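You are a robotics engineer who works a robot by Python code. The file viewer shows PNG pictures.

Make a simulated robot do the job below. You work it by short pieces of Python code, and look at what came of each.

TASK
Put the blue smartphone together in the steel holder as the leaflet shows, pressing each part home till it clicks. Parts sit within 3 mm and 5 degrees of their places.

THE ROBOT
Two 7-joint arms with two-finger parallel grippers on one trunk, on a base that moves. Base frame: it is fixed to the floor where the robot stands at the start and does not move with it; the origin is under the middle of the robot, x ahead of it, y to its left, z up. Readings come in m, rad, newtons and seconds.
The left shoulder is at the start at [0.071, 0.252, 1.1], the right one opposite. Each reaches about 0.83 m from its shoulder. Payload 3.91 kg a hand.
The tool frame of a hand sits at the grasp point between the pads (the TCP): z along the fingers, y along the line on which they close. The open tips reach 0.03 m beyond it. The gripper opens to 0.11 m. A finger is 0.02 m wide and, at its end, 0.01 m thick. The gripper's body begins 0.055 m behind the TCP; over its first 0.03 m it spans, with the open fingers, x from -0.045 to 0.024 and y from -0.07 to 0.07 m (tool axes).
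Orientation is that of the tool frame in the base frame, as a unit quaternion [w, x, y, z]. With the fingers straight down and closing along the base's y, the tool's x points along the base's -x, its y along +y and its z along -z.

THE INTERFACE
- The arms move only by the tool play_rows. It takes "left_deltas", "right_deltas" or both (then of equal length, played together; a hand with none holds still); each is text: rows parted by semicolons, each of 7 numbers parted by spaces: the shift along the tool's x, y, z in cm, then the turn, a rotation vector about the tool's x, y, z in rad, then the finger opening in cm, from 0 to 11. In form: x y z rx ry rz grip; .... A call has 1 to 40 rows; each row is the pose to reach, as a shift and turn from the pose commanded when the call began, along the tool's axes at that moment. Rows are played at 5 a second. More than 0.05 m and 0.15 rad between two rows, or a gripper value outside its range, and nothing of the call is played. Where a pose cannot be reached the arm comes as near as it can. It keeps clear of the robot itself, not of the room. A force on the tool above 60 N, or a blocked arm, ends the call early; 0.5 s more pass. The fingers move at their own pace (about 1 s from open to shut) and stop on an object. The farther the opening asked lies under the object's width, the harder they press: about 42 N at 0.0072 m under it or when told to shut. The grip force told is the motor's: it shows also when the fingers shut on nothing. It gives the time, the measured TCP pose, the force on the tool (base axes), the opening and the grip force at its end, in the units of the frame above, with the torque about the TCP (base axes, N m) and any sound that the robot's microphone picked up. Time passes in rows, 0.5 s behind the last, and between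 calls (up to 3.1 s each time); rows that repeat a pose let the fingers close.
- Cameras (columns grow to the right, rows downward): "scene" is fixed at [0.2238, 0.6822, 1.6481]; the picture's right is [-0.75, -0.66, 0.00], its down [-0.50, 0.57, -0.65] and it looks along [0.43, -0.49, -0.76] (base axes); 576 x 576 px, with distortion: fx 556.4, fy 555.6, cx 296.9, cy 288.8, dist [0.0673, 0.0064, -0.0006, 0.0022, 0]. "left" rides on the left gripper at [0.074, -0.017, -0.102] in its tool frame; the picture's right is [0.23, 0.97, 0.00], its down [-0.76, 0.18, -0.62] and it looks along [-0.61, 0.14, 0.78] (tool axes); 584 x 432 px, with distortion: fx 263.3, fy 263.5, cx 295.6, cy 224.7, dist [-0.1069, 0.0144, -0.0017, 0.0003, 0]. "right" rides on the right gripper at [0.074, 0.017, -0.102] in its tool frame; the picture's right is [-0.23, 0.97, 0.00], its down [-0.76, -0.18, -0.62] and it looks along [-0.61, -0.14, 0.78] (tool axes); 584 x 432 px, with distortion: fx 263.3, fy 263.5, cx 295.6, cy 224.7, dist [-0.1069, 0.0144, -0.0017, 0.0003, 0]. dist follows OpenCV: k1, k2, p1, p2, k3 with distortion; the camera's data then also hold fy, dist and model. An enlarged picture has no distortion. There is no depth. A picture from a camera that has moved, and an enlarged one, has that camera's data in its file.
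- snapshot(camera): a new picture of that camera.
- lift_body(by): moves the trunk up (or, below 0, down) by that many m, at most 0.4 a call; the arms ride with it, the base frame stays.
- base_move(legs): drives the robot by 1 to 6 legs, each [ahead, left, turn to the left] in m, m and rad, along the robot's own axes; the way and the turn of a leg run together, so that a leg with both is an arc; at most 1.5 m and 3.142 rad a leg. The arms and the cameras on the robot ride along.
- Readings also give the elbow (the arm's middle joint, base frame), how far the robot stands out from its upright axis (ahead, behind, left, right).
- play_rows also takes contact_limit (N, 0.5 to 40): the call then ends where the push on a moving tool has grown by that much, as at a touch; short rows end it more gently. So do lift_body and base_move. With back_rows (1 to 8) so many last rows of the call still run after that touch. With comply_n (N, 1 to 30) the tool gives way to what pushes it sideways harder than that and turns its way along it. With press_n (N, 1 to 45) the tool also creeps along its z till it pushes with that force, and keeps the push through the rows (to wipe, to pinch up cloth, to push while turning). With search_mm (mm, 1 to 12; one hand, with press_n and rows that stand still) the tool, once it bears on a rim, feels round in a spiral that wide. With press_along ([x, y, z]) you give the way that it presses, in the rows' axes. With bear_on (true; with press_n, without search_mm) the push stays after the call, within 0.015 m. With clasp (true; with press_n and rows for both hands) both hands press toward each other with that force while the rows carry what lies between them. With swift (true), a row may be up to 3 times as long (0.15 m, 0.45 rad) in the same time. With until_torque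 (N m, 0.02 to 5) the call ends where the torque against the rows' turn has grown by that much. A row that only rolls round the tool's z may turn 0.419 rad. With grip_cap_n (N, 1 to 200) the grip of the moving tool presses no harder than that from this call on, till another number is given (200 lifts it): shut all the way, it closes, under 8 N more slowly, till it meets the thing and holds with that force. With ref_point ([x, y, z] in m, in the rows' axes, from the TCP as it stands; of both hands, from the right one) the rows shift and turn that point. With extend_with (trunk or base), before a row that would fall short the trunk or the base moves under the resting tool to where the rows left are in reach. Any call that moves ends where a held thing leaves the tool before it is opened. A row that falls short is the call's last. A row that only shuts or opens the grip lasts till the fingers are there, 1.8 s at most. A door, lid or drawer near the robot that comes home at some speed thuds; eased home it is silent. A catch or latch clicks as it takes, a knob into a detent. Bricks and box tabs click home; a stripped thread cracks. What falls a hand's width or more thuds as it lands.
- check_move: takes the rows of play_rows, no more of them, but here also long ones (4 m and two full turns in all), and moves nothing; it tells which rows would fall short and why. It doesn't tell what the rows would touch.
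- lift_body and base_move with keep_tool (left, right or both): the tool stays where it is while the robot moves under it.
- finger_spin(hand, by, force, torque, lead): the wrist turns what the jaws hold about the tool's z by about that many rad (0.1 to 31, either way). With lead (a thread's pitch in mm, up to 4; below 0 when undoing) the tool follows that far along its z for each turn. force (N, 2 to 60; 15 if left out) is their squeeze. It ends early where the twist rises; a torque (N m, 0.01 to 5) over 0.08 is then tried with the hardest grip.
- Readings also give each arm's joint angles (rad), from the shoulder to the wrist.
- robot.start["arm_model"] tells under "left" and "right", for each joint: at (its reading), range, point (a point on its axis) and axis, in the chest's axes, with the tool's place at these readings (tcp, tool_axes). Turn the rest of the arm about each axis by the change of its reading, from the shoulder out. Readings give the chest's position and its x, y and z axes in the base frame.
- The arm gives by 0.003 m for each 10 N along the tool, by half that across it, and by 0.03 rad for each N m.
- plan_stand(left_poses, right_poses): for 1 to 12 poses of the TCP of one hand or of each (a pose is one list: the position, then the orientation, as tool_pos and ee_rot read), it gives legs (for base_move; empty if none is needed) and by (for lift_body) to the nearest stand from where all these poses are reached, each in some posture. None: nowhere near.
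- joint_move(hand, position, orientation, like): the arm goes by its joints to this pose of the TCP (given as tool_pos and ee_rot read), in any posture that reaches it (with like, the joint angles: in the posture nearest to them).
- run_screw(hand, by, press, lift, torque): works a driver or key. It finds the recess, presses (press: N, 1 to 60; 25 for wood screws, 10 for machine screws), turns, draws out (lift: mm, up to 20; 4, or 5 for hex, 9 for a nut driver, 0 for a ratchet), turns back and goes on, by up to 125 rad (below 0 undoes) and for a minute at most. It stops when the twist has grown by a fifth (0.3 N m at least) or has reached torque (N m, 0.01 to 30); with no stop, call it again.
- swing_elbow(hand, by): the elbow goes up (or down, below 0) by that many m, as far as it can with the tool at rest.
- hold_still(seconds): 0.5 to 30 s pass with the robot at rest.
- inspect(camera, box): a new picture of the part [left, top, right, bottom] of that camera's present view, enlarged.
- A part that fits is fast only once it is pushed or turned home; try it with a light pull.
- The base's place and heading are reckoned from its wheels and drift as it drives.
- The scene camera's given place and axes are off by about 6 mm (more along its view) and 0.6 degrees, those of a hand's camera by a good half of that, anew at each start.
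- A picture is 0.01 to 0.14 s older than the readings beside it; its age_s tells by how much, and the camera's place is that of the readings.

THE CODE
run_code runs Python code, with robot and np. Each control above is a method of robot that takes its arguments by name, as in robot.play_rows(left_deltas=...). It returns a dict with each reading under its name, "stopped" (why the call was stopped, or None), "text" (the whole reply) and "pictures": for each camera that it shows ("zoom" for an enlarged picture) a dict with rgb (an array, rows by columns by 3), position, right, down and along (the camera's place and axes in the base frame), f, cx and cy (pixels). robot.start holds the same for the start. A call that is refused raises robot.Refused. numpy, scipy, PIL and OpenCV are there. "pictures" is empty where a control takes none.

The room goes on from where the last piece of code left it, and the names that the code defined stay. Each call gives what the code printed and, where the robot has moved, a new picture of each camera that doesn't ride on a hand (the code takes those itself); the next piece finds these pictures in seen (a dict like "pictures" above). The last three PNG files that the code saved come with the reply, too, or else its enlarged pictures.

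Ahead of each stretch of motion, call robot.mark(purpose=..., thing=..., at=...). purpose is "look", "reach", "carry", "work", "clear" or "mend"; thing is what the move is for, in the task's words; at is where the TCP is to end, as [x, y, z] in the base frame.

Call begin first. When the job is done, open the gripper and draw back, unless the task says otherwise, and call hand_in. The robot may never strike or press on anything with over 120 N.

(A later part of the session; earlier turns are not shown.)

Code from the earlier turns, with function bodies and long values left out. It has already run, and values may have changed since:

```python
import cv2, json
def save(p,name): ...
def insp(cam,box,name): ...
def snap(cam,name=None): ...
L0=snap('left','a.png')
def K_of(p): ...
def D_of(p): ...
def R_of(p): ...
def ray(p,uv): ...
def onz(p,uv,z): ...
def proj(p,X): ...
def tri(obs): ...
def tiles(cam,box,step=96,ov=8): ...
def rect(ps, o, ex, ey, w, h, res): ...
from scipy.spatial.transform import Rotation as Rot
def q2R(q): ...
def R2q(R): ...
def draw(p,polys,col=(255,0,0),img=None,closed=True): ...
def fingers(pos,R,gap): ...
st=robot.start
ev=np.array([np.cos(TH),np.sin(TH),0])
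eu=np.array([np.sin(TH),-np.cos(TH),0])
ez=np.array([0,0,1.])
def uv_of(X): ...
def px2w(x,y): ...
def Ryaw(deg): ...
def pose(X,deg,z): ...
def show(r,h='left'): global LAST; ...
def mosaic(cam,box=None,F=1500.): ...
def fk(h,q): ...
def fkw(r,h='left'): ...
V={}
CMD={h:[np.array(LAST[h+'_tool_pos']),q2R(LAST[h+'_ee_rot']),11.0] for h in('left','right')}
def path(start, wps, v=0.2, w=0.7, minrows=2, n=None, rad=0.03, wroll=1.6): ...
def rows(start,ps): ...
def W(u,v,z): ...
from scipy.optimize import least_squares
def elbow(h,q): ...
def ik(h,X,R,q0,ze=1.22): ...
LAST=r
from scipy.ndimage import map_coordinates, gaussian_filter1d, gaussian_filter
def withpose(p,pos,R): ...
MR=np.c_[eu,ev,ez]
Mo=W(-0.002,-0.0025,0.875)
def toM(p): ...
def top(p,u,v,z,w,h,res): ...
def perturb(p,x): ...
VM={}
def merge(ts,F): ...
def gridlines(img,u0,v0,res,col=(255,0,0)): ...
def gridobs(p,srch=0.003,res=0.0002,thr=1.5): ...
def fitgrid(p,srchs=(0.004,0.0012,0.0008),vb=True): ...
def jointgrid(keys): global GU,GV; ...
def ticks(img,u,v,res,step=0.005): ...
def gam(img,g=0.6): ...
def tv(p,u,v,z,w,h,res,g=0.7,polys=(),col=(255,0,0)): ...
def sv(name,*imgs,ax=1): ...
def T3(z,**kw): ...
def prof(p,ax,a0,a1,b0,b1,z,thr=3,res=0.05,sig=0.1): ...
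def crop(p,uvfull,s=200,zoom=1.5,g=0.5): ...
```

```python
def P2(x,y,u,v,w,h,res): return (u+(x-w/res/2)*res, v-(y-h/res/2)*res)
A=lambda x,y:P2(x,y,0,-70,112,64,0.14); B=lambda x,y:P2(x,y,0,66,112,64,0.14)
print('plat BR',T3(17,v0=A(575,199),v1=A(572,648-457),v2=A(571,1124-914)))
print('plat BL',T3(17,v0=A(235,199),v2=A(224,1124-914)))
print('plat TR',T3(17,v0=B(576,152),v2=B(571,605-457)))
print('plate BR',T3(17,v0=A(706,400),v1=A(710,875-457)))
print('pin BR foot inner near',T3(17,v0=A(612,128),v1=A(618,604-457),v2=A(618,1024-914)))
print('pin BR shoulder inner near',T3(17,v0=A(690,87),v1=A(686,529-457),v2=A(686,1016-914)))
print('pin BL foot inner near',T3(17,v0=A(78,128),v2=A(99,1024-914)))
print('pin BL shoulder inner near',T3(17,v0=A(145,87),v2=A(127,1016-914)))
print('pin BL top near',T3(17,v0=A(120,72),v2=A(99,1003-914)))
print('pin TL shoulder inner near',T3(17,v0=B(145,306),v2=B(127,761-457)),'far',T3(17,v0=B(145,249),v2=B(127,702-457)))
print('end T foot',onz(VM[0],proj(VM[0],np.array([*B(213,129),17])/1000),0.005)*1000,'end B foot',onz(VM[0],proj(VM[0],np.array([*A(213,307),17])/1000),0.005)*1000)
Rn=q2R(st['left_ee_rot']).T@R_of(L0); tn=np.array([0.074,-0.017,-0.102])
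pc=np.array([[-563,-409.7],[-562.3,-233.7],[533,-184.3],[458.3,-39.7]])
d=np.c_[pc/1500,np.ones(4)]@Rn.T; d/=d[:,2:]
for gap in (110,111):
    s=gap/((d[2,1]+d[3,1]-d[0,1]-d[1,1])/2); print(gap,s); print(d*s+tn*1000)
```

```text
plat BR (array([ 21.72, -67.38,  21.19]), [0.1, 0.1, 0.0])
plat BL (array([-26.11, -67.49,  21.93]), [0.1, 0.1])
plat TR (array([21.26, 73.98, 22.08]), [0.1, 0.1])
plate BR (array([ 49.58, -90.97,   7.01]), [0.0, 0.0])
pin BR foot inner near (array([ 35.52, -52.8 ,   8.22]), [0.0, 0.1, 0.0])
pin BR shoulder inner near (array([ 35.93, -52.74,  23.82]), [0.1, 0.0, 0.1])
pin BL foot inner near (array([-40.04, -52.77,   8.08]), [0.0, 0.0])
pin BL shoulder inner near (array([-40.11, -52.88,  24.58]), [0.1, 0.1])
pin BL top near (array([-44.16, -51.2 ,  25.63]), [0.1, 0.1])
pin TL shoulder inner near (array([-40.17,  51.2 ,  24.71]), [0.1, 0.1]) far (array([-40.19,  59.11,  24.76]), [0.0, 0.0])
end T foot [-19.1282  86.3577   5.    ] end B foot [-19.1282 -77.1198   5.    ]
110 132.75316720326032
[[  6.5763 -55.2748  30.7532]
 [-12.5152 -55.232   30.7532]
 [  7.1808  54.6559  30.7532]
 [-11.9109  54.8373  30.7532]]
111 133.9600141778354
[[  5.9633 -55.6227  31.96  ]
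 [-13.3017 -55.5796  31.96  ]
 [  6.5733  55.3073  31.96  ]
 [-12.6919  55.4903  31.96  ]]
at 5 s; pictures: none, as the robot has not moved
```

```python
RM0=MR.T@Ryaw(0)
def RY(deg): return Rot.from_euler('z',deg,degrees=True).as_matrix()@RM0
Rc=RM0.T@Rot.from_rotvec([-0.0045,-0.0012,0]).as_matrix()@RM0@Rn
def fingercal(Rc):
    for it in range(2):
        d=np.c_[pc/1500,np.ones(4)]@Rc.T; d/=d[:,2:]
        yv=(d[2]+d[3]-d[0]-d[1])/2; Rc=Rot.from_euler('z',np.arctan2(yv[0],yv[1])).as_matrix()@Rc
    s=0.110/yv[1]; tc=np.array([0,0,0.03])-(d*s).mean(0); print((d*s+tc)*1000,tc)
    return Rc,tc
Rc,tc=fingercal(Rc)
def toolpose(p):
    R=R_of(p)@Rc.T; return [p['position']-R@tc,R]
def desc(P):
    tip=(P[0]+P[1][:,2]*0.03)*1000; Q=P[1]@RM0.T; yw=np.degrees(np.arctan2(Q[1,0]-Q[0,1],Q[0,0]+Q[1,1]))
    tl=np.degrees(Rot.from_matrix(P[1]@RY(yw).T).as_rotvec())
    return 'tip %.2f %.2f %.2f yaw %.2f tilt %.2f %.2f'%(*tip,yw,tl[0],tl[1])
def TP(u,v,z,yw,g,R=None):
    R=RY(yw) if R is None else R
    return [np.array([u,v,z])/1000-R[:,2]*0.03,R,g]
def tobase(P): return [round(float(x),4) for x in Mo+MR@P[0]]
CUR=toolpose(VM[2])+[11.0]; print(desc(CUR))
def go(wps,mark=None,extra=None,hold=0,right=None,**kw):
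    global CUR
    if mark: robot.mark(purpose=mark[0],thing=mark[1],at=tobase(mark[2] if len(mark)>2 else wps[-1]))
    ps=path(CUR,wps,**kw); ps+= [ps[-1]]*hold
    a=dict(left_deltas=rows(CUR,ps))
    if right is not None: a['right_deltas']=rows(CMD['right'],path(CMD['right'],right,n=len(ps)))
    r=robot.play_rows(**a,**(extra or {}))
    if right is not None: CMD['right']=list(right[-1])
    CUR=list(wps[-1]); show(r); return r
def readM(r=None):
    r=r or LAST
    return [MR.T@(np.array(r['left_tool_pos'])-Mo),MR.T@q2R(r['left_ee_rot'])]
OFF=[toolpose(VM[2])[0]-readM()[0]]
def look(box=None,upd=True):
    global CUR,N
    N=max(V)+1; V[N]=mosaic('left',box); V[N]['cur']=list(CUR)
    P=readM(); p=withpose(V[N],P[0]+np.mean(OFF[-4:],0)+P[1]@tc,Rot.from_euler('z',YOFF).as_matrix()@P[1]@Rc)
    VM[N]=fitgrid(p); T=toolpose(VM[N]); OFF.append(T[0]-P[0])
    print('view',N,'\n aim ',desc(CUR),'\n seen',desc(T),'\n read',desc(P))
    if upd: CUR=T+[CUR[2]]
    return VM[N]
YOFF=Rot.from_matrix(CUR[1]@readM()[1].T).as_rotvec()[2]; print(OFF,YOFF)
go([TP(-127.4,-1.7,45,0,9.4),TP(-127.4,-1.7,8.5,0,9.0)],mark=('reach','phone frame'),right=[(CMD['right'][0]+0.24*eu-0.02*ev,CMD['right'][1],11.0)],n=10)
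p=look()
sv('a',tv(p,-110,20,18.1,260,220,0.22))
```

```text
[[  9.5268 -54.975   30.    ]
 [ -9.5268 -55.025   30.    ]
 [  9.5181  54.9913  30.    ]
 [ -9.5181  55.0087  30.    ]] [ 0.0762 -0.0161 -0.1031]
tip -111.39 7.49 104.43 yaw 0.59 tilt -0.09 -0.06
[array([ 0.0007,  0.0047, -0.0013])] 0.007094981972833904
time_s: 6.5 | left_tool_pos: [0.6082, 0.4026, 0.975] | left_ee_rot: [0.0, -0.092, 0.996, -0.001] | left_wrist_force: [0.2, 0.4, -0.4] | left_wrist_torque: [0.04, 0.05, 0.0] | left_finger_gap: 0.1005 | left_gripper_force: 0.1 | right hand out of reach, approached as far as the arm can: row 4 (row 4: the arm would meet the robot's body; short by 0.005 m and 0.0 rad) | left joints allow a turn about the tool's z of: [3.665, -2.094] | right joints allow a turn about the tool's z of: [0.175, -1.571]
grid 373 med 0.018 pos [-0.1048 -0.075   0.2028]
view 3 
 aim  tip -127.40 -1.70 8.50 yaw 0.00 tilt 0.00 0.00 
 seen tip -121.32 1.18 69.66 yaw 0.32 tilt 0.02 0.02 
 read tip -122.76 -3.45 70.00 yaw -0.05 tilt -0.01 -0.11
at 6 s; pictures: scene, a.png
```

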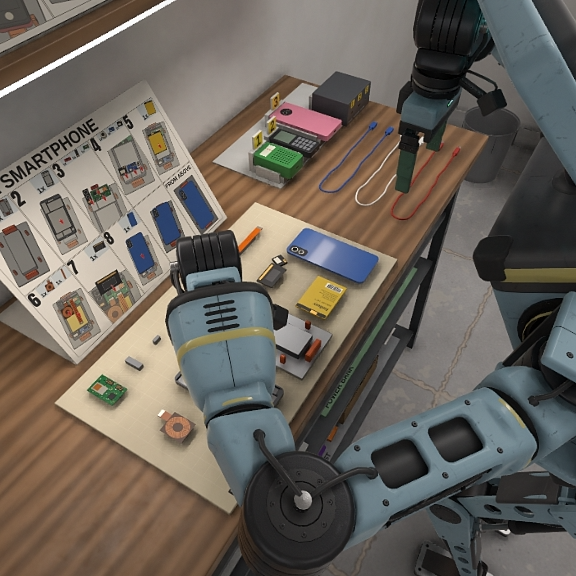

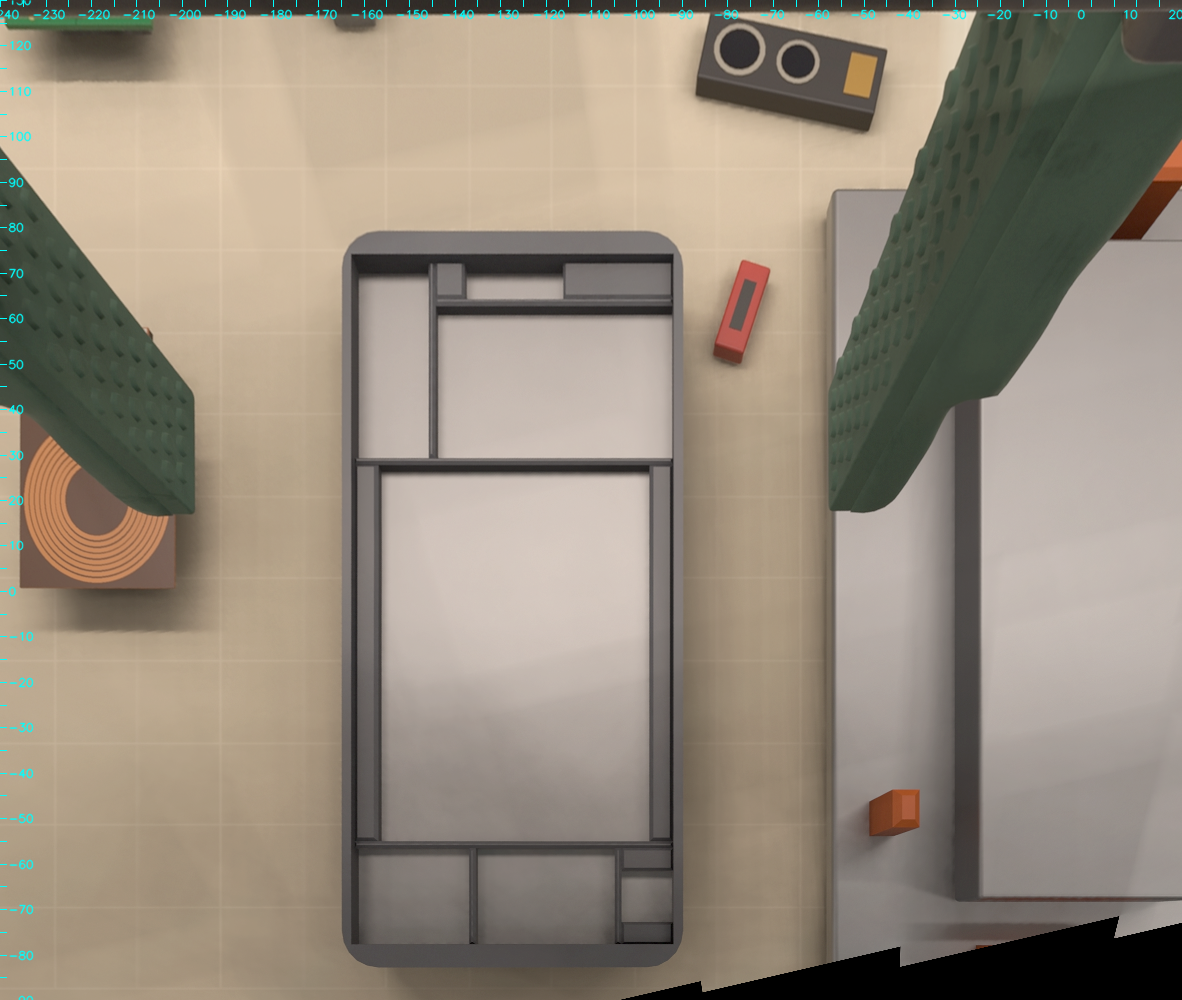

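```python
print(LAST['right_tool_pos'],LAST['right_joint angles'],uv_of(np.array(LAST['right_tool_pos'])),uv_of(np.array(LAST['right_elbow'])))
CMD['right']=[np.array(LAST['right_tool_pos']),q2R(LAST['right_ee_rot']),11.0]
for d in [(0.15,0.05,0),(0.16,0.08,-0.03),(0.16,0.03,-0.06),(0.17,0.06,-0.10)]:
    ps=path(CMD['right'],[(CMD['right'][0]+d[0]*eu+d[1]*ev+d[2]*ez,CMD['right'][1],11.0)],n=8)
    print(d,robot.check_move(right_deltas=rows(CMD['right'],ps))['text'][:300])
```

```text
[0.5472, 0.0294, 1.1491] [2.492, 0.258, -1.23, 1.836, -1.059, 1.862, -1.421] [ 0.2308 -0.1345  1.1491] [ 0.5218 -0.1187  1.2393]
(0.15, 0.05, 0) right hand would fall short: row 1, 2, 3, 4, 5, 6, 7, 8 (row 1: the arm would meet the robot's body; short by 0.005 m and 0.0 rad; another posture of the arm reaches the last pose; with extend_with the robot looks for a place from which the rows are in reach)
(0.16, 0.08, -0.03) every row is in reach
(0.16, 0.03, -0.06) every row is in reach
(0.17, 0.06, -0.1) every row is in reach
at 6 s; pictures: scene
```

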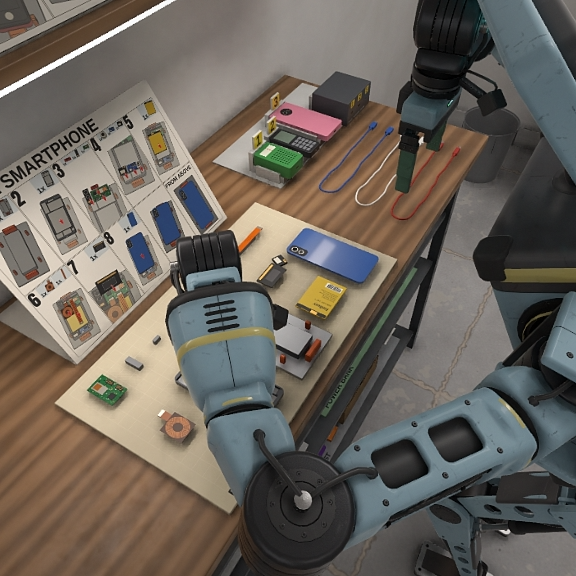

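```python
def go(wps,mark=None,extra=None,hold=0,right=None,ps=None,**kw):
    global CUR
    if ps is None: ps=path(CUR,wps,**kw)
    ps=ps+[ps[-1]]*hold
    a=dict(left_deltas=rows(CUR,ps))
    if right is not None: a['right_deltas']=rows(CMD['right'],path(CMD['right'],right,n=len(ps)))
    t=robot.check_move(**a)['text']
    if 'every row is in reach' not in t: raise RuntimeError(t)
    if mark: robot.mark(purpose=mark[0],thing=mark[1],at=tobase(mark[2] if len(mark)>2 else ps[-1]))
    r=robot.play_rows(**a,**(extra or {}))
    if right is not None: CMD['right']=list(right[-1])
    CUR=list(ps[-1]); show(r); return r
def tobase(P): return [round(float(x),4) for x in Mo+MR@(P[0]-np.mean(OFF[-6:],0))]
go([TP(-127.4,-1.7,35,0,9.2),TP(-127.4,-1.7,8.5,0,8.6)],mark=('reach','phone frame'),right=[(CMD['right'][0]+0.19*eu+0.04*ev-0.08*ez,CMD['right'][1],11.0)],n=8)
print(LAST['right_tool_pos'])
p=look()
sv('a',tv(p,-110,10,18.1,200,200,0.2))
snap('right','b.png');
```

```text
time_s: 8.5 | left_tool_pos: [0.6052, 0.4085, 0.9133] | left_ee_rot: [0.0, -0.087, 0.996, -0.001] | left_wrist_force: [-0.4, -0.2, 0.5] | left_wrist_torque: [-0.03, -0.01, 0.01] | left_finger_gap: 0.0868 | left_gripper_force: 0.0 | left joints allow a turn about the tool's z of: [3.665, -2.094] | right joints allow a turn about the tool's z of: [4.887, -1.222]
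[0.6211, -0.1504, 1.0722]
grid 171 med 0.021 pos [-0.1113 -0.0767  0.1416]
view 4 
 aim  tip -127.40 -1.70 8.50 yaw 0.00 tilt 0.00 0.00 
 seen tip -127.09 -0.34 8.52 yaw -0.22 tilt 0.05 0.00 
 read tip -129.11 -5.31 8.30 yaw -0.62 tilt -0.01 -0.11
at 8 s; pictures: scene, a.png, b.png
```

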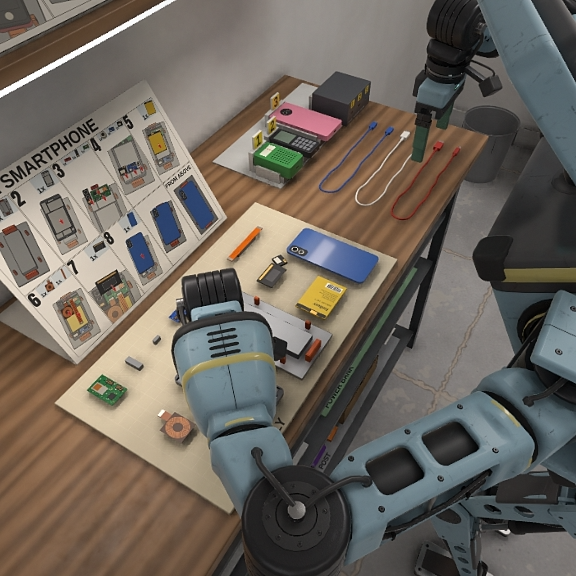

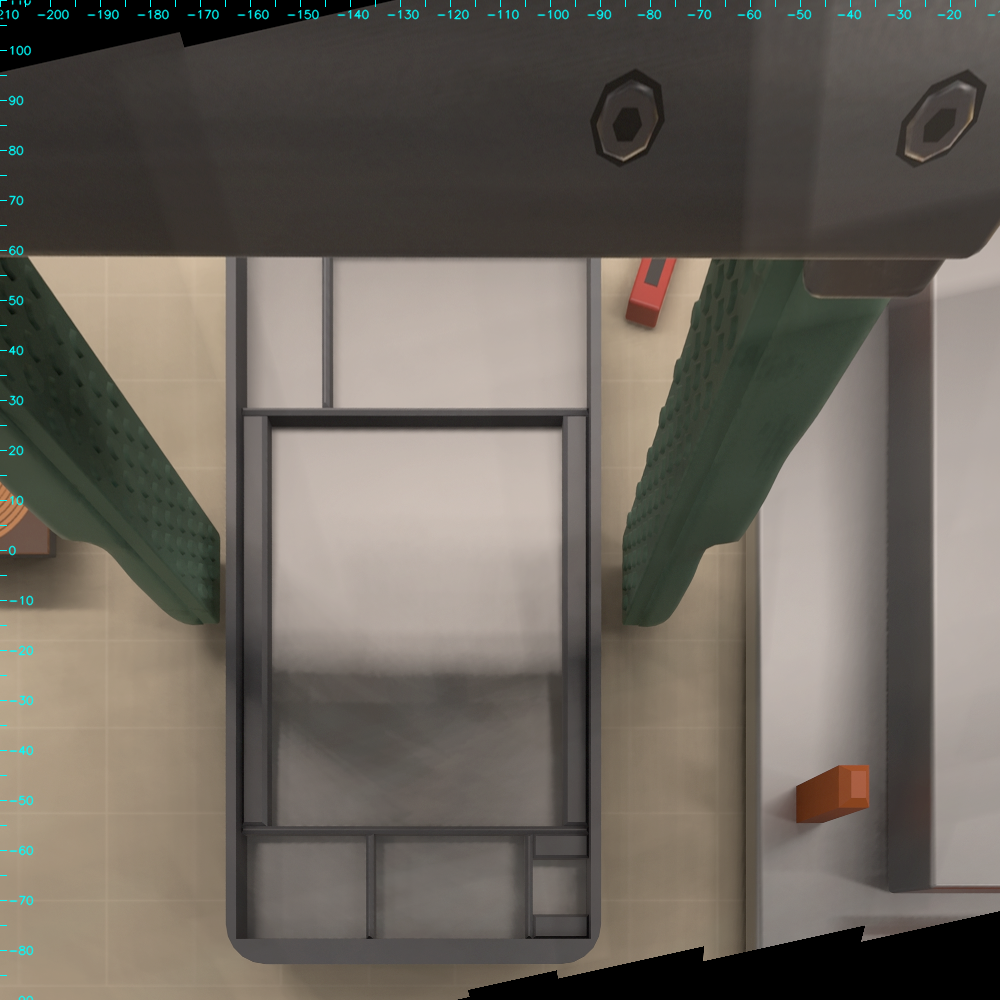

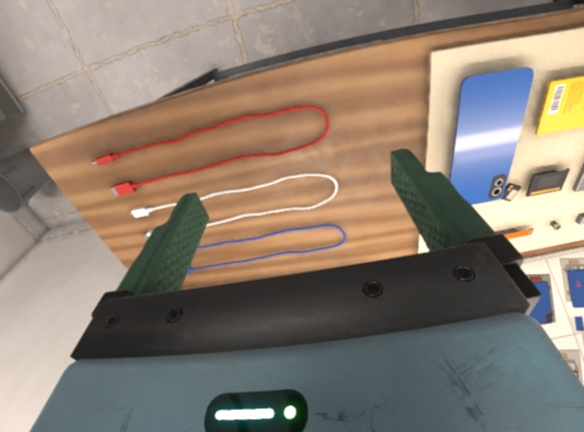

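```python
def grip(g,cap=None,mark=None,n=1):
    global CUR
    if mark: robot.mark(purpose=mark[0],thing=mark[1],at=tobase(CUR))
    kw={} if cap is None else dict(grip_cap_n=cap)
    r=robot.play_rows(left_deltas='; '.join(['0 0 0 0 0 0 %.3f'%g]*n),**kw); CUR[2]=g; show(r); return r
r=grip(0,18)
if 0.07<r['left_finger_gap']<0.079:
    go([TP(-127.1,-0.3,48,0,0),TP(-2.25,4.6,48,0,0),TP(-2.25,4.6,27.5,0,0)],mark=('carry','phone frame'),v=0.15,rad=0.02)
    p=look()
    sv('a',tv(p,-2,-10,37.1,140,160,0.14))
```

```text
time_s: 9.4 | left_tool_pos: [0.6052, 0.4086, 0.9133] | left_ee_rot: [0.0, -0.087, 0.996, -0.001] | left_wrist_force: [0.3, -0.3, -0.9] | left_mean force: [-0.06, -0.08, -0.09] | left_wrist_torque: [0.01, 0.03, -0.02] | left_finger_gap: 0.0749 | left_gripper_force: 11.4 | left joints allow a turn about the tool's z of: [3.665, -2.094]
time_s: 11.6 | left_tool_pos: [0.6317, 0.2846, 0.933] | left_ee_rot: [0.0, -0.087, 0.996, -0.001] | left_wrist_force: [0.5, -0.4, 0.6] | left_wrist_torque: [0.01, -0.02, 0.01] | left_finger_gap: 0.0748 | left_gripper_force: 16.8 | left joints allow a turn about the tool's z of: [4.014, -1.92]
grid 314 med 0.014 pos [ 0.0145 -0.0721  0.1601]
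view 5 
 aim  tip -2.25 4.60 27.50 yaw 0.00 tilt 0.00 0.00 
 seen tip -1.33 4.11 27.00 yaw -0.25 tilt -0.00 0.02 
 read tip -2.45 -2.05 28.00 yaw -0.62 tilt -0.01 -0.11
at 12 s; pictures: scene, a.png
```

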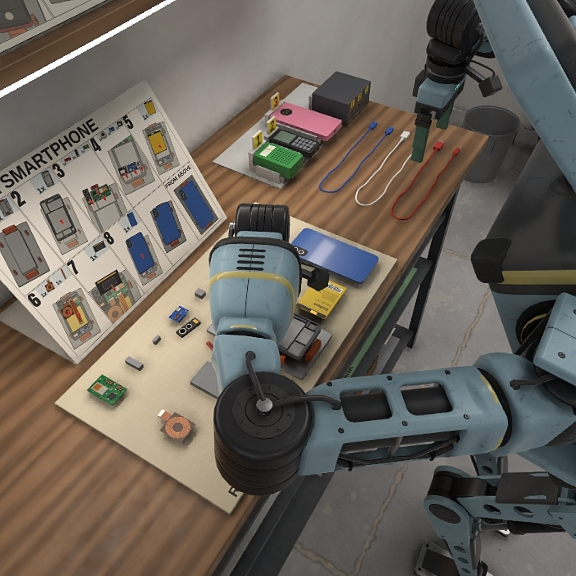

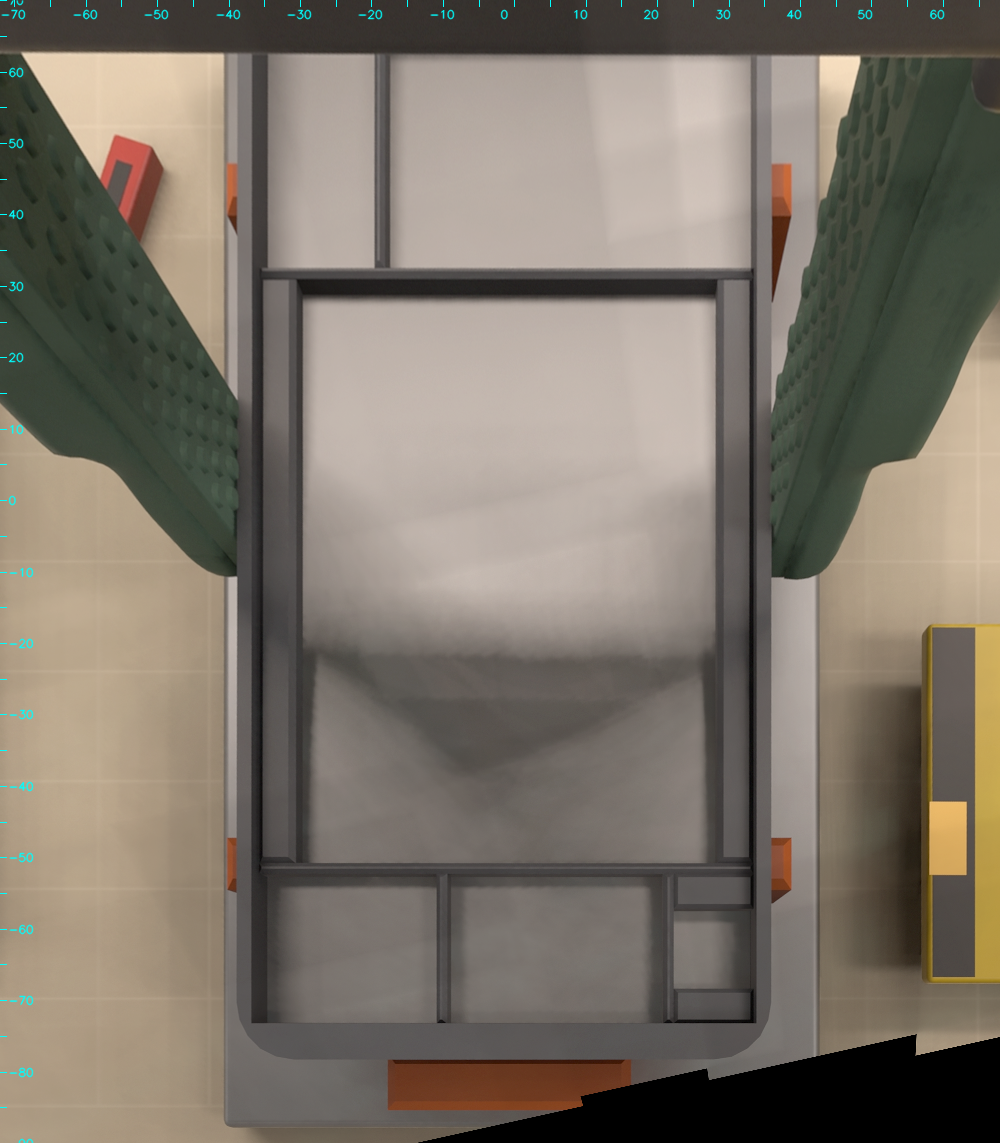

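```python
def xf(P,x):
    # x: u,v,z,yaw(deg)[,tilt about u, tilt about v]
    x=list(x)+[0]*(6-len(x))
    return np.array(P,float)@(Rot.from_rotvec(np.radians([x[4],x[5],0]))*Rot.from_euler('z',x[3],degrees=True)).as_matrix().T+np.array(x[:3])
def boxp(w,h,z=0,c=(0,0)): return np.array([[-w/2,-h/2,z],[w/2,-h/2,z],[w/2,h/2,z],[-w/2,h/2,z]])+np.array([c[0],c[1],0])
def boxe(w,h,z=0,c=(0,0),m=0.6,sides=(0,1,2,3)):
    P=boxp(w,h,z,c); out=[]
    for i in sides:
        a,b=P[i],P[(i+1)%4]; d=(b-a)/np.linalg.norm(b-a); out.append((a+d*m,b-d*m))
    return out
def fite(ps,edges,x0,free=(0,1,3),srchs=(1.0,0.4,0.25),step=0.7,thr=2.0,vb=True):
    if isinstance(ps,dict): ps=[ps]
    x=np.array(list(x0)+[0]*(6-len(x0)),float); free=list(free)
    S=[];Tn=[]
    for a,b in edges:
        a=np.array(a,float);b=np.array(b,float);L=np.linalg.norm(b-a); n=max(1,int(L/step))
        for t in (np.arange(n)+0.5)/n: S.append(a+t*(b-a)); Tn.append((b-a)/L)
    S=np.array(S);Tn=np.array(Tn);Nn=np.c_[Tn[:,1],-Tn[:,0],np.zeros(len(S))]
    for s in srchs:
        ob=[]
        for p in ps:
            o=np.arange(-s-0.3,s+0.3001,0.04); tt=np.linspace(-0.3,0.3,5)
            Q=S[:,None,None]+o[None,:,None,None]*Nn[:,None,None]+tt[None,None,:,None]*Tn[:,None,None]
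            c=(xf(Q.reshape(-1,3),x)/1000-p['position'])@R_of(p); uv=c[:,:2]/c[:,2:]*p['f']+[p['cx'],p['cy']]
            I=np.stack([map_coordinates(p['rgb'][...,k],[uv[:,1],uv[:,0]],order=1,output=float) for k in range(3)],-1).reshape(len(S),len(o),5,3).mean(2)
            g=np.linalg.norm(gaussian_filter1d(I,2.2,axis=1,order=1),axis=2)*2.5; g[:,np.abs(o)>s+0.05]=0
            m=np.clip(g.argmax(1),1,len(o)-2); ii=np.arange(len(S)); ok=(g[ii,m]>thr)&(np.abs(o[m])<s)
            off=o[m]+0.04*0.5*(g[ii,m-1]-g[ii,m+1])/np.minimum(g[ii,m-1]-2*g[ii,m]+g[ii,m+1],-1e-6)
            if ok.sum()==0: continue
            Xo=xf(S[ok]+off[ok,None]*Nn[ok],x); ob.append((p['position']*1000,Xo-p['position']*1000,ok))
        def f(y):
            xx=x.copy();xx[free]=y; out=[]; R=(xf(np.eye(3),xx)-xx[:3]).T
            for c,d,ok in ob:
                cl=(c-xx[:3])@R; dl=d@R; t=(S[ok,2]-cl[2])/dl[:,2]; out.append(((cl+dl*t[:,None]-S[ok])*Nn[ok]).sum(1))
            return np.concatenate(out)
        so=least_squares(f,x[free],loss='soft_l1' if s>0.45 else 'cauchy',f_scale=0.06); x[free]=so.x
    if vb: print('fit',x.round(2),'n',len(so.fun),'/',len(S)*len(ps),'med',np.median(np.abs(so.fun)).round(3),'in',(np.abs(so.fun)<0.1).sum())
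    return x
E_FR=boxe(71,152,0,m=1)+boxe(75,162,0,m=10)
fite([VM[k] for k in (0,1,2,3,4)],E_FR,[-127.4,-1.7,18.1,0],free=range(6))
fite(VM[5],E_FR,[-1.3,2.7,36.6,0],free=range(6))
xfr=fite(VM[5],E_FR,[-1.3,2.7,36.6,0])
fite([VM[k] for k in (0,1,2,3,4)],boxe(47,142,0,m=2),[-2.25,3.2,22,0],free=(0,1,2,3))
for k in (0,2,3,4): print(k,prof(VM[k],'u',-30,30,-62,-55,22,4),prof(VM[k],'v',-72,-62,-20,-10,22,3),prof(VM[k],'v',70,80,16,20,22,4))
```

```text
fit [-127.39   -1.74   18.14   -0.      0.01   -0.03] n 5456 / 5920 med 0.042 in 4788
fit [-1.68  2.82 36.98 -0.03 -0.05 -1.03] n 926 / 1184 med 0.03 in 862
fit [-1.54  2.82 36.6  -0.04  0.    0.  ] n 925 / 1184 med 0.039 in 842
fit [-2.24  3.61 21.47 -0.02  0.    0.  ] n 1202 / 2580 med 0.034 in 965
0 [(-26.03, 25), (20.3, 4), (20.91, -27), (21.48, 9), (26.27, -7)] [(-67.56, 40), (-67.04, -8)] [(73.28, 9), (73.78, -50), (74.29, 48), (74.8, -9)]
2 [(-26.29, 14), (-25.5, 7), (20.91, -19), (21.31, 11)] [(-67.99, -19), (-67.3, 18), (-66.79, 3)] [(73.73, -23), (74.21, 15), (74.75, -4)]
3 [(-26.38, 12), (-25.52, 8), (20.86, -20), (21.23, 10)] [(-68.42, -19), (-68.0, -4), (-67.27, 22), (-66.78, 3)] [(73.73, -17), (74.19, 15)]
4 [(-26.69, 12), (-25.75, 12), (9.24, -5), (9.67, -5), (10.21, -5), (10.42, -5), (10.7, -5), (11.2, -5), (11.62, -5), (12.02, -5)] [(-71.74, 7), (-68.83, -31), (-68.03, -7), (-67.33, 35), (-67.0, -7)] [(73.59, -7), (74.05, 5), (78.56, -6), (79.08, 31)]
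at 12 s; pictures: none, as the robot has not moved
```

```python
def rel(du=0,dv=0,dz=0,dyaw=0,g=None,about=None,P=None):
    P=P or CUR; Rz=Rot.from_euler('z',dyaw,degrees=True).as_matrix()
    c=P[0] if about is None else np.array([about[0],about[1],0])/1000
    return [c+Rz@(P[0]-c)+np.array([du,dv,dz])/1000,Rz@P[1],P[2] if g is None else g]
def press(F,n=5,thing=None,**kw):
    if thing: robot.mark(purpose='work',thing=thing,at=tobase(CUR))
    r=robot.play_rows(left_deltas='; '.join(['0 0 0 0 0 0 %.3f'%CUR[2]]*n),press_n=F,**kw); show(r); return r
go(None,ps=[rel(-0.7,0.4,-1.0),rel(-0.7,0.4,-3.2),rel(-0.7,0.4,-5.2)],extra=dict(contact_limit=6),mark=('carry','phone frame'))
press(12,5,'phone frame')
p=look()
xfr=fite(p,E_FR,[-2.25,3.2,30.1,0],free=range(6))
sv('a',tv(p,-2,-10,30.1,140,160,0.14))
```

```text
time_s: 12.6 | left_tool_pos: [0.6319, 0.287, 0.9282] | left_ee_rot: [0.0, -0.087, 0.996, 0.0] | left_wrist_force: [-0.4, -0.3, 1.1] | left_wrist_torque: [0.07, 0.11, 0.0] | left_finger_gap: 0.0748 | left_gripper_force: 16.4 | left joints allow a turn about the tool's z of: [4.014, -1.92]
time_s: 13.8 | left_tool_pos: [0.6317, 0.2861, 0.9249] | left_ee_rot: [0.001, -0.087, 0.996, -0.001] | left_wrist_force: [-1.1, 1.4, 11.3] | left_mean force: [-0.8, 0.32, 8.82] | left_wrist_torque: [-0.02, 0.08, 0.02] | left_finger_gap: 0.0748 | left_gripper_force: 16.5 | left joints allow a turn about the tool's z of: [4.014, -1.92] | heard: snap
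grid 297 med 0.014 pos [ 0.0137 -0.0719  0.1535]
view 6 
 aim  tip -2.03 4.51 21.80 yaw -0.25 tilt -0.00 0.02 
 seen tip -2.10 4.68 20.59 yaw -0.23 tilt 0.15 0.03 
 read tip -3.92 -1.72 19.90 yaw -0.62 tilt 0.10 -0.13
fit [-2.49  3.37 30.67 -0.01  0.   -1.29] n 925 / 1184 med 0.033 in 856
at 14 s; pictures: scene, a.png
```

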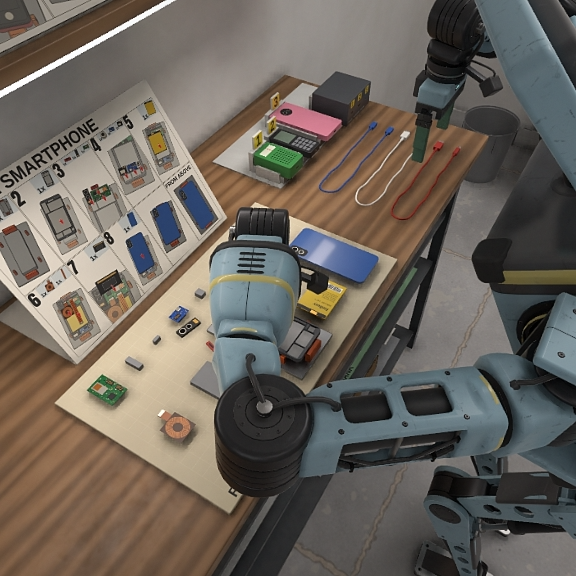

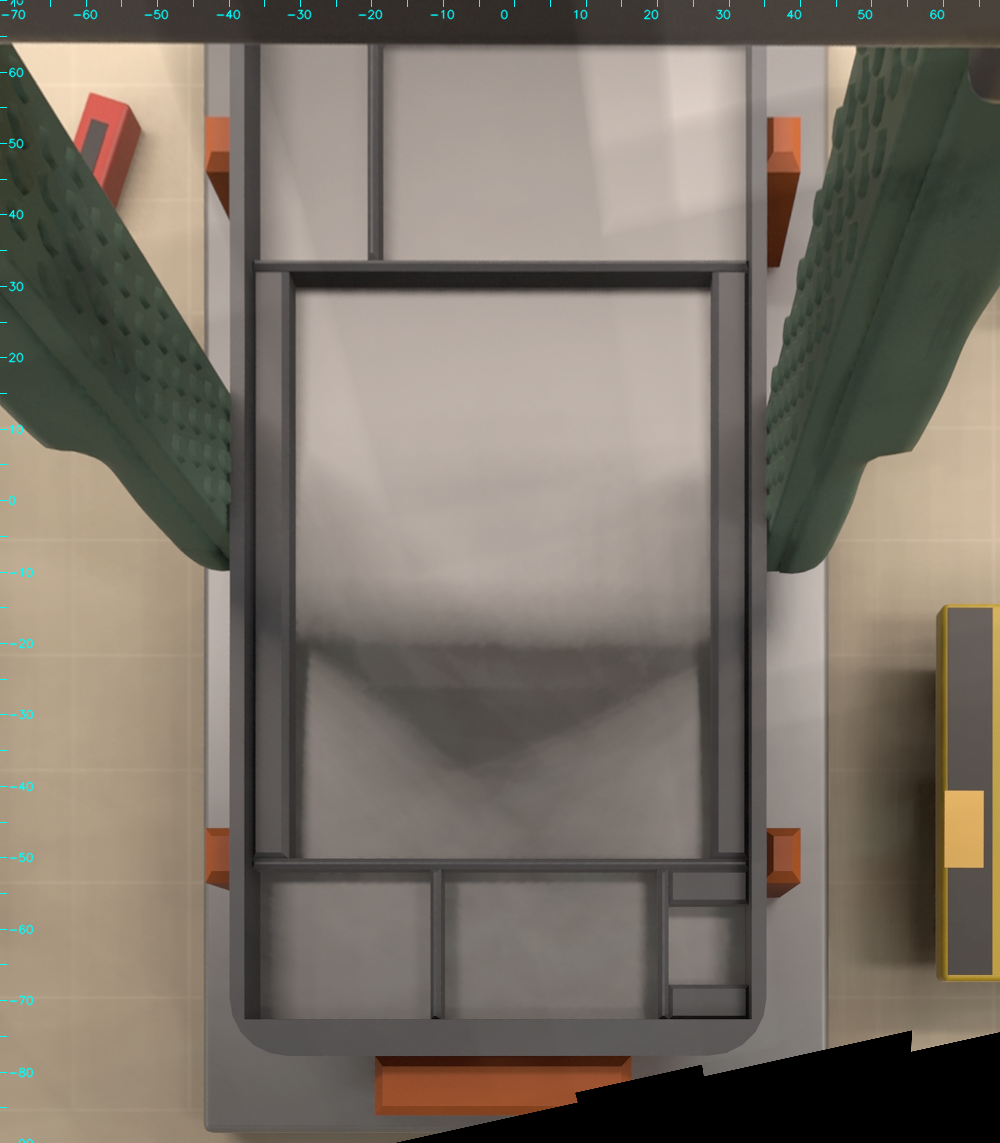

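```python
def toolview(p):
    # camera in a frame where the tip is at the origin, axes like M at yaw 0
    return withpose(p,RM0@(tc-np.array([0,0,0.03])),RM0@Rc)
for k in (1,2,3,4):
    q=toolview(V[k]); g=V[k]['reading']['left_finger_gap']*500
    print(k,g,prof(q,'u',-g-1.5,-g+1.5,-7,7,0,4),prof(q,'u',g-1.5,g+1.5,-7,7,0,4),prof(q,'v',-12,-7,-g-2.5,-g-1,0,4),prof(q,'v',-12,-7,g+1,g+2.5,0,4))
q=toolview(V[4]); sv('a',tv(q,-48,2,0,30,36,0.05,0.5),tv(q,48,2,0,30,36,0.05,0.5))
E_EAR=boxe(12,3,0,m=0.3)
xe=fite([VM[k] for k in (0,1,2,3)],E_EAR,[-74.6,73.1,4.2,72.3],free=(0,1,2,3))
sv('b',*[tv(VM[k],-75,73,xe[2],26,30,0.05,polys=[xf(boxp(21.2,7),xe),xf(boxp(12,3),xe)],col=(0,255,0)) for k in (0,3)])
```

```text
1 54.949999999999996 [(-54.68, 22)] [(54.95, -56)] [(-9.62, -16)] [(-11.52, 19), (-9.65, -68)]
2 54.949999999999996 [(-54.71, 53)] [(54.96, -31)] [(-11.84, -6), (-11.49, 14), (-11.1, -11), (-10.69, 13), (-10.15, -23), (-9.6, -16)] [(-9.63, -12)]
3 50.25 [(-50.09, 31)] [(49.57, -7), (50.37, -11)] [(-9.58, -9)] [(-9.65, -57)]
4 43.4 [(-43.24, 16)] [(43.46, -13)] [] [(-9.63, -7)]
fit [-74.68  72.93   4.79  71.94   0.     0.  ] n 152 / 152 med 0.037 in 138
at 14 s; pictures: a.png, b.png
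```

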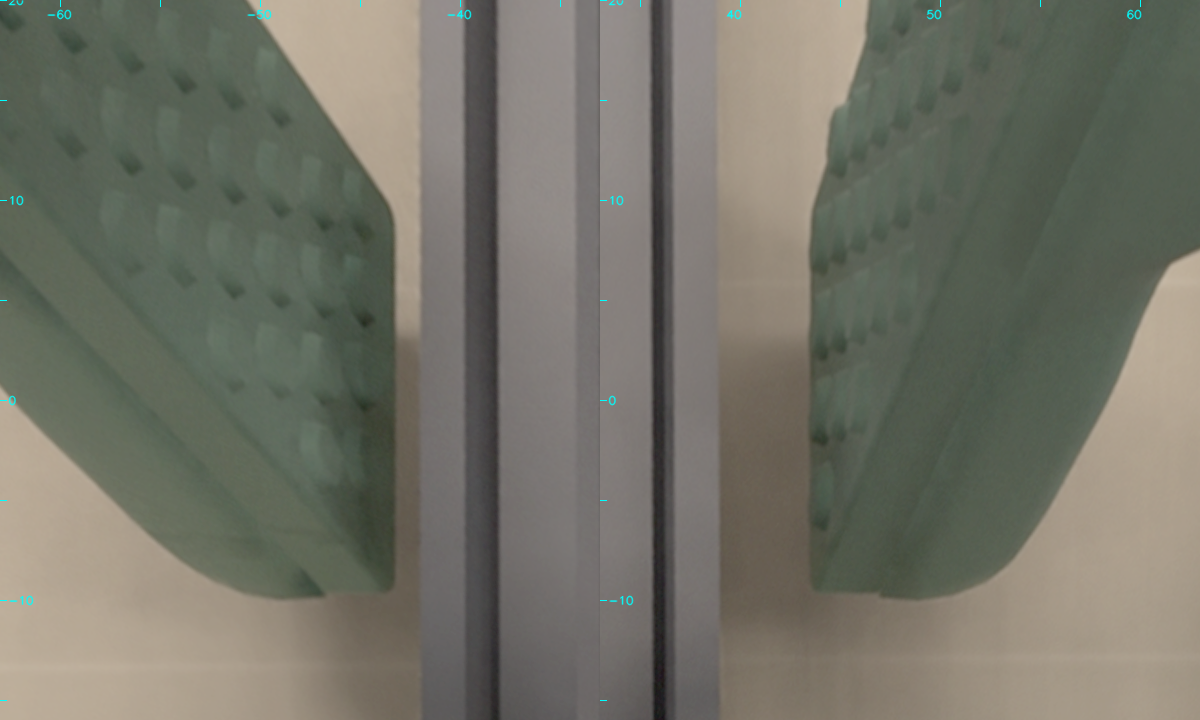

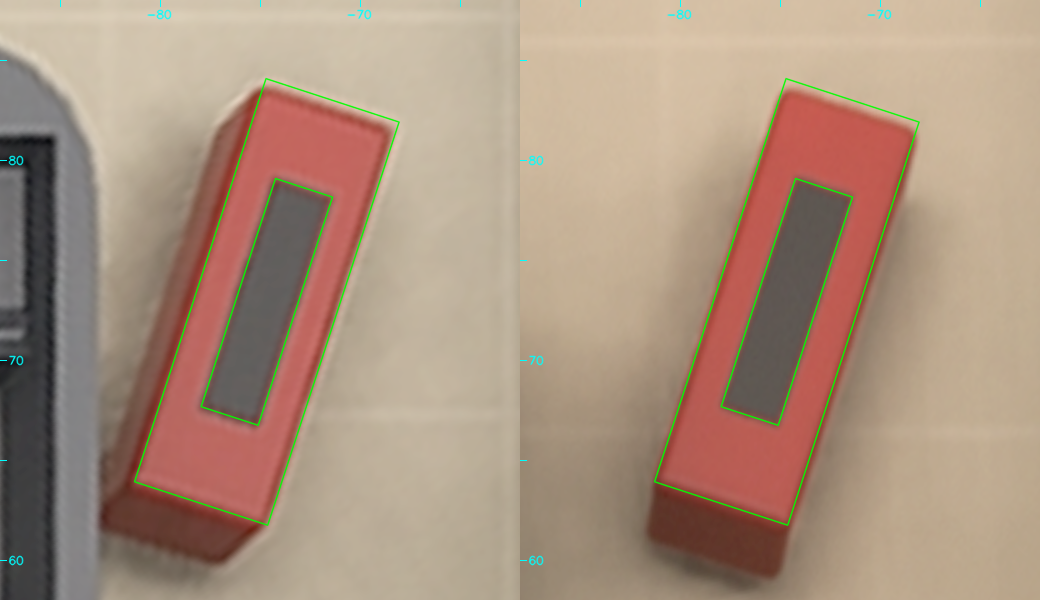

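```python
r=go(None,ps=[rel(dz=1.3)],hold=2,mark=('work','phone frame'))
if r['left_mean force'][2]<-1.5:
    CUR=rel(dz=-1.3); 
    go(None,ps=[rel(dz=-1.0,g=8.4)],mark=('clear','phone frame'))
```

```text
time_s: 14.5 | left_tool_pos: [0.6317, 0.2861, 0.9249] | left_ee_rot: [0.001, -0.087, 0.996, -0.001] | left_wrist_force: [0.1, 0.4, 8.7] | left_mean force: [-0.96, 0.03, 8.04] | left_wrist_torque: [0.01, 0.06, 0.03] | left_finger_gap: 0.0748 | left_gripper_force: 16.6 | left joints allow a turn about the tool's z of: [4.014, -1.92]
at 15 s; pictures: scene
```

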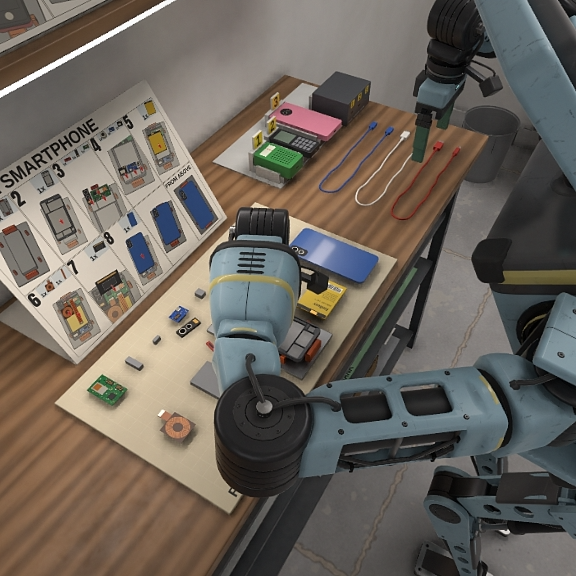

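```python
CUR=toolpose(VM[6])+[0]
r=go(None,ps=[rel(dz=3.6)],hold=2,mark=('work','phone frame'))
```

```text
time_s: 15.2 | left_tool_pos: [0.6317, 0.2861, 0.9249] | left_ee_rot: [0.001, -0.087, 0.996, -0.001] | left_wrist_force: [-0.2, -2.7, 0.8] | left_mean force: [-0.47, -3.62, 1.24] | left_wrist_torque: [0.03, -0.02, 0.02] | left_finger_gap: 0.0748 | left_gripper_force: 16.5 | left joints allow a turn about the tool's z of: [4.014, -1.92]
at 15 s; pictures: scene
```

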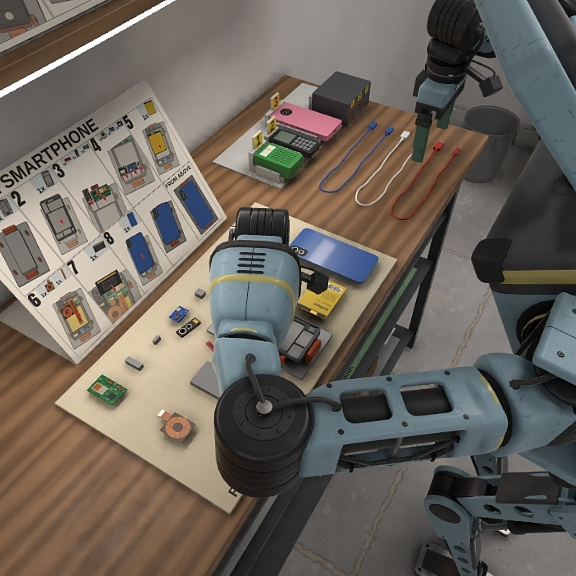

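```python
CUR=toolpose(VM[6])+[0]
r=go(None,ps=[rel(dz=2.2)],hold=1,mark=('work','phone frame'))
```

```text
time_s: 15.7 | left_tool_pos: [0.6317, 0.2861, 0.9249] | left_ee_rot: [0.001, -0.087, 0.996, -0.001] | left_wrist_force: [1.1, -2.2, -5.4] | left_wrist_torque: [0.05, -0.16, 0.02] | left_finger_gap: 0.0748 | left_gripper_force: 17.0 | left joints allow a turn about the tool's z of: [4.014, -1.92]
at 16 s; pictures: scene
```

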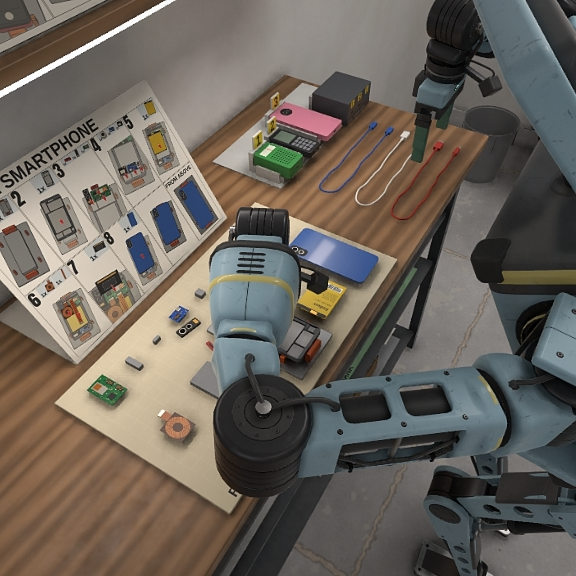

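```python
grip(8.4,mark=('clear','phone frame'))
go([TP(-2.1,4.7,44,0,8.4),TP(-74.7,73,44,72,2.9),TP(-74.7,73,9,72,2.8)],mark=('reach','earpiece',TP(-74.7,73,2.2,72,0)),v=0.15,w=0.68,rad=0.012)
p=look()
q=toolview(V[N]); g=V[N]['reading']['left_finger_gap']*500
print(g,prof(q,'u',-g-1.5,-g+1.5,-7,7,0,4),prof(q,'u',g-1.5,g+1.5,-7,7,0,4),prof(q,'u',g-1.5,g+1.5,-9.3,-8.5,0,4))
xe=fite([VM[k] for k in (0,1,2,3,N)],E_EAR,xe,free=(0,1,2,3))
sv('a',tv(p,-40,60,4.8,160,110,0.14,polys=[xf(boxp(21.2,7,-0.3),xe),xf(boxp(12,3),xe)],col=(0,255,0)))
sv('b',tv(q,0,0,0,60,40,0.06,0.5))
```

```text
time_s: 16.7 | left_tool_pos: [0.6318, 0.2861, 0.9252] | left_ee_rot: [0.001, -0.087, 0.996, -0.001] | left_wrist_force: [-0.6, -0.9, 0.6] | left_mean force: [-0.21, 0.22, -0.31] | left_wrist_torque: [0.01, -0.01, -0.02] | left_finger_gap: 0.0837 | left_gripper_force: 0.1 | left joints allow a turn about the tool's z of: [4.014, -1.92]
time_s: 19.9 | left_tool_pos: [0.6866, 0.371, 0.913] | left_ee_rot: [-0.004, -0.659, 0.752, -0.001] | left_wrist_force: [0.3, 0.5, 0.2] | left_wrist_torque: [0.01, -0.03, 0.01] | left_finger_gap: 0.0281 | left_gripper_force: 0.0 | left joints allow a turn about the tool's z of: [4.887, -0.873]
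grid 228 med 0.017 pos [0.0026 0.0668 0.1414]
view 7 
 aim  tip -74.70 73.00 9.00 yaw 72.00 tilt 0.00 0.00 
 seen tip -74.68 73.76 8.12 yaw 72.22 tilt -0.43 -0.07 
 read tip -77.17 67.63 8.00 yaw 71.86 tilt -0.34 -0.33
14.05 [] [(15.37, -20)] []
fit [-74.67  73.     4.73  71.93   0.     0.  ] n 189 / 190 med 0.042 in 166
at 20 s; pictures: scene, a.png, b.png
```

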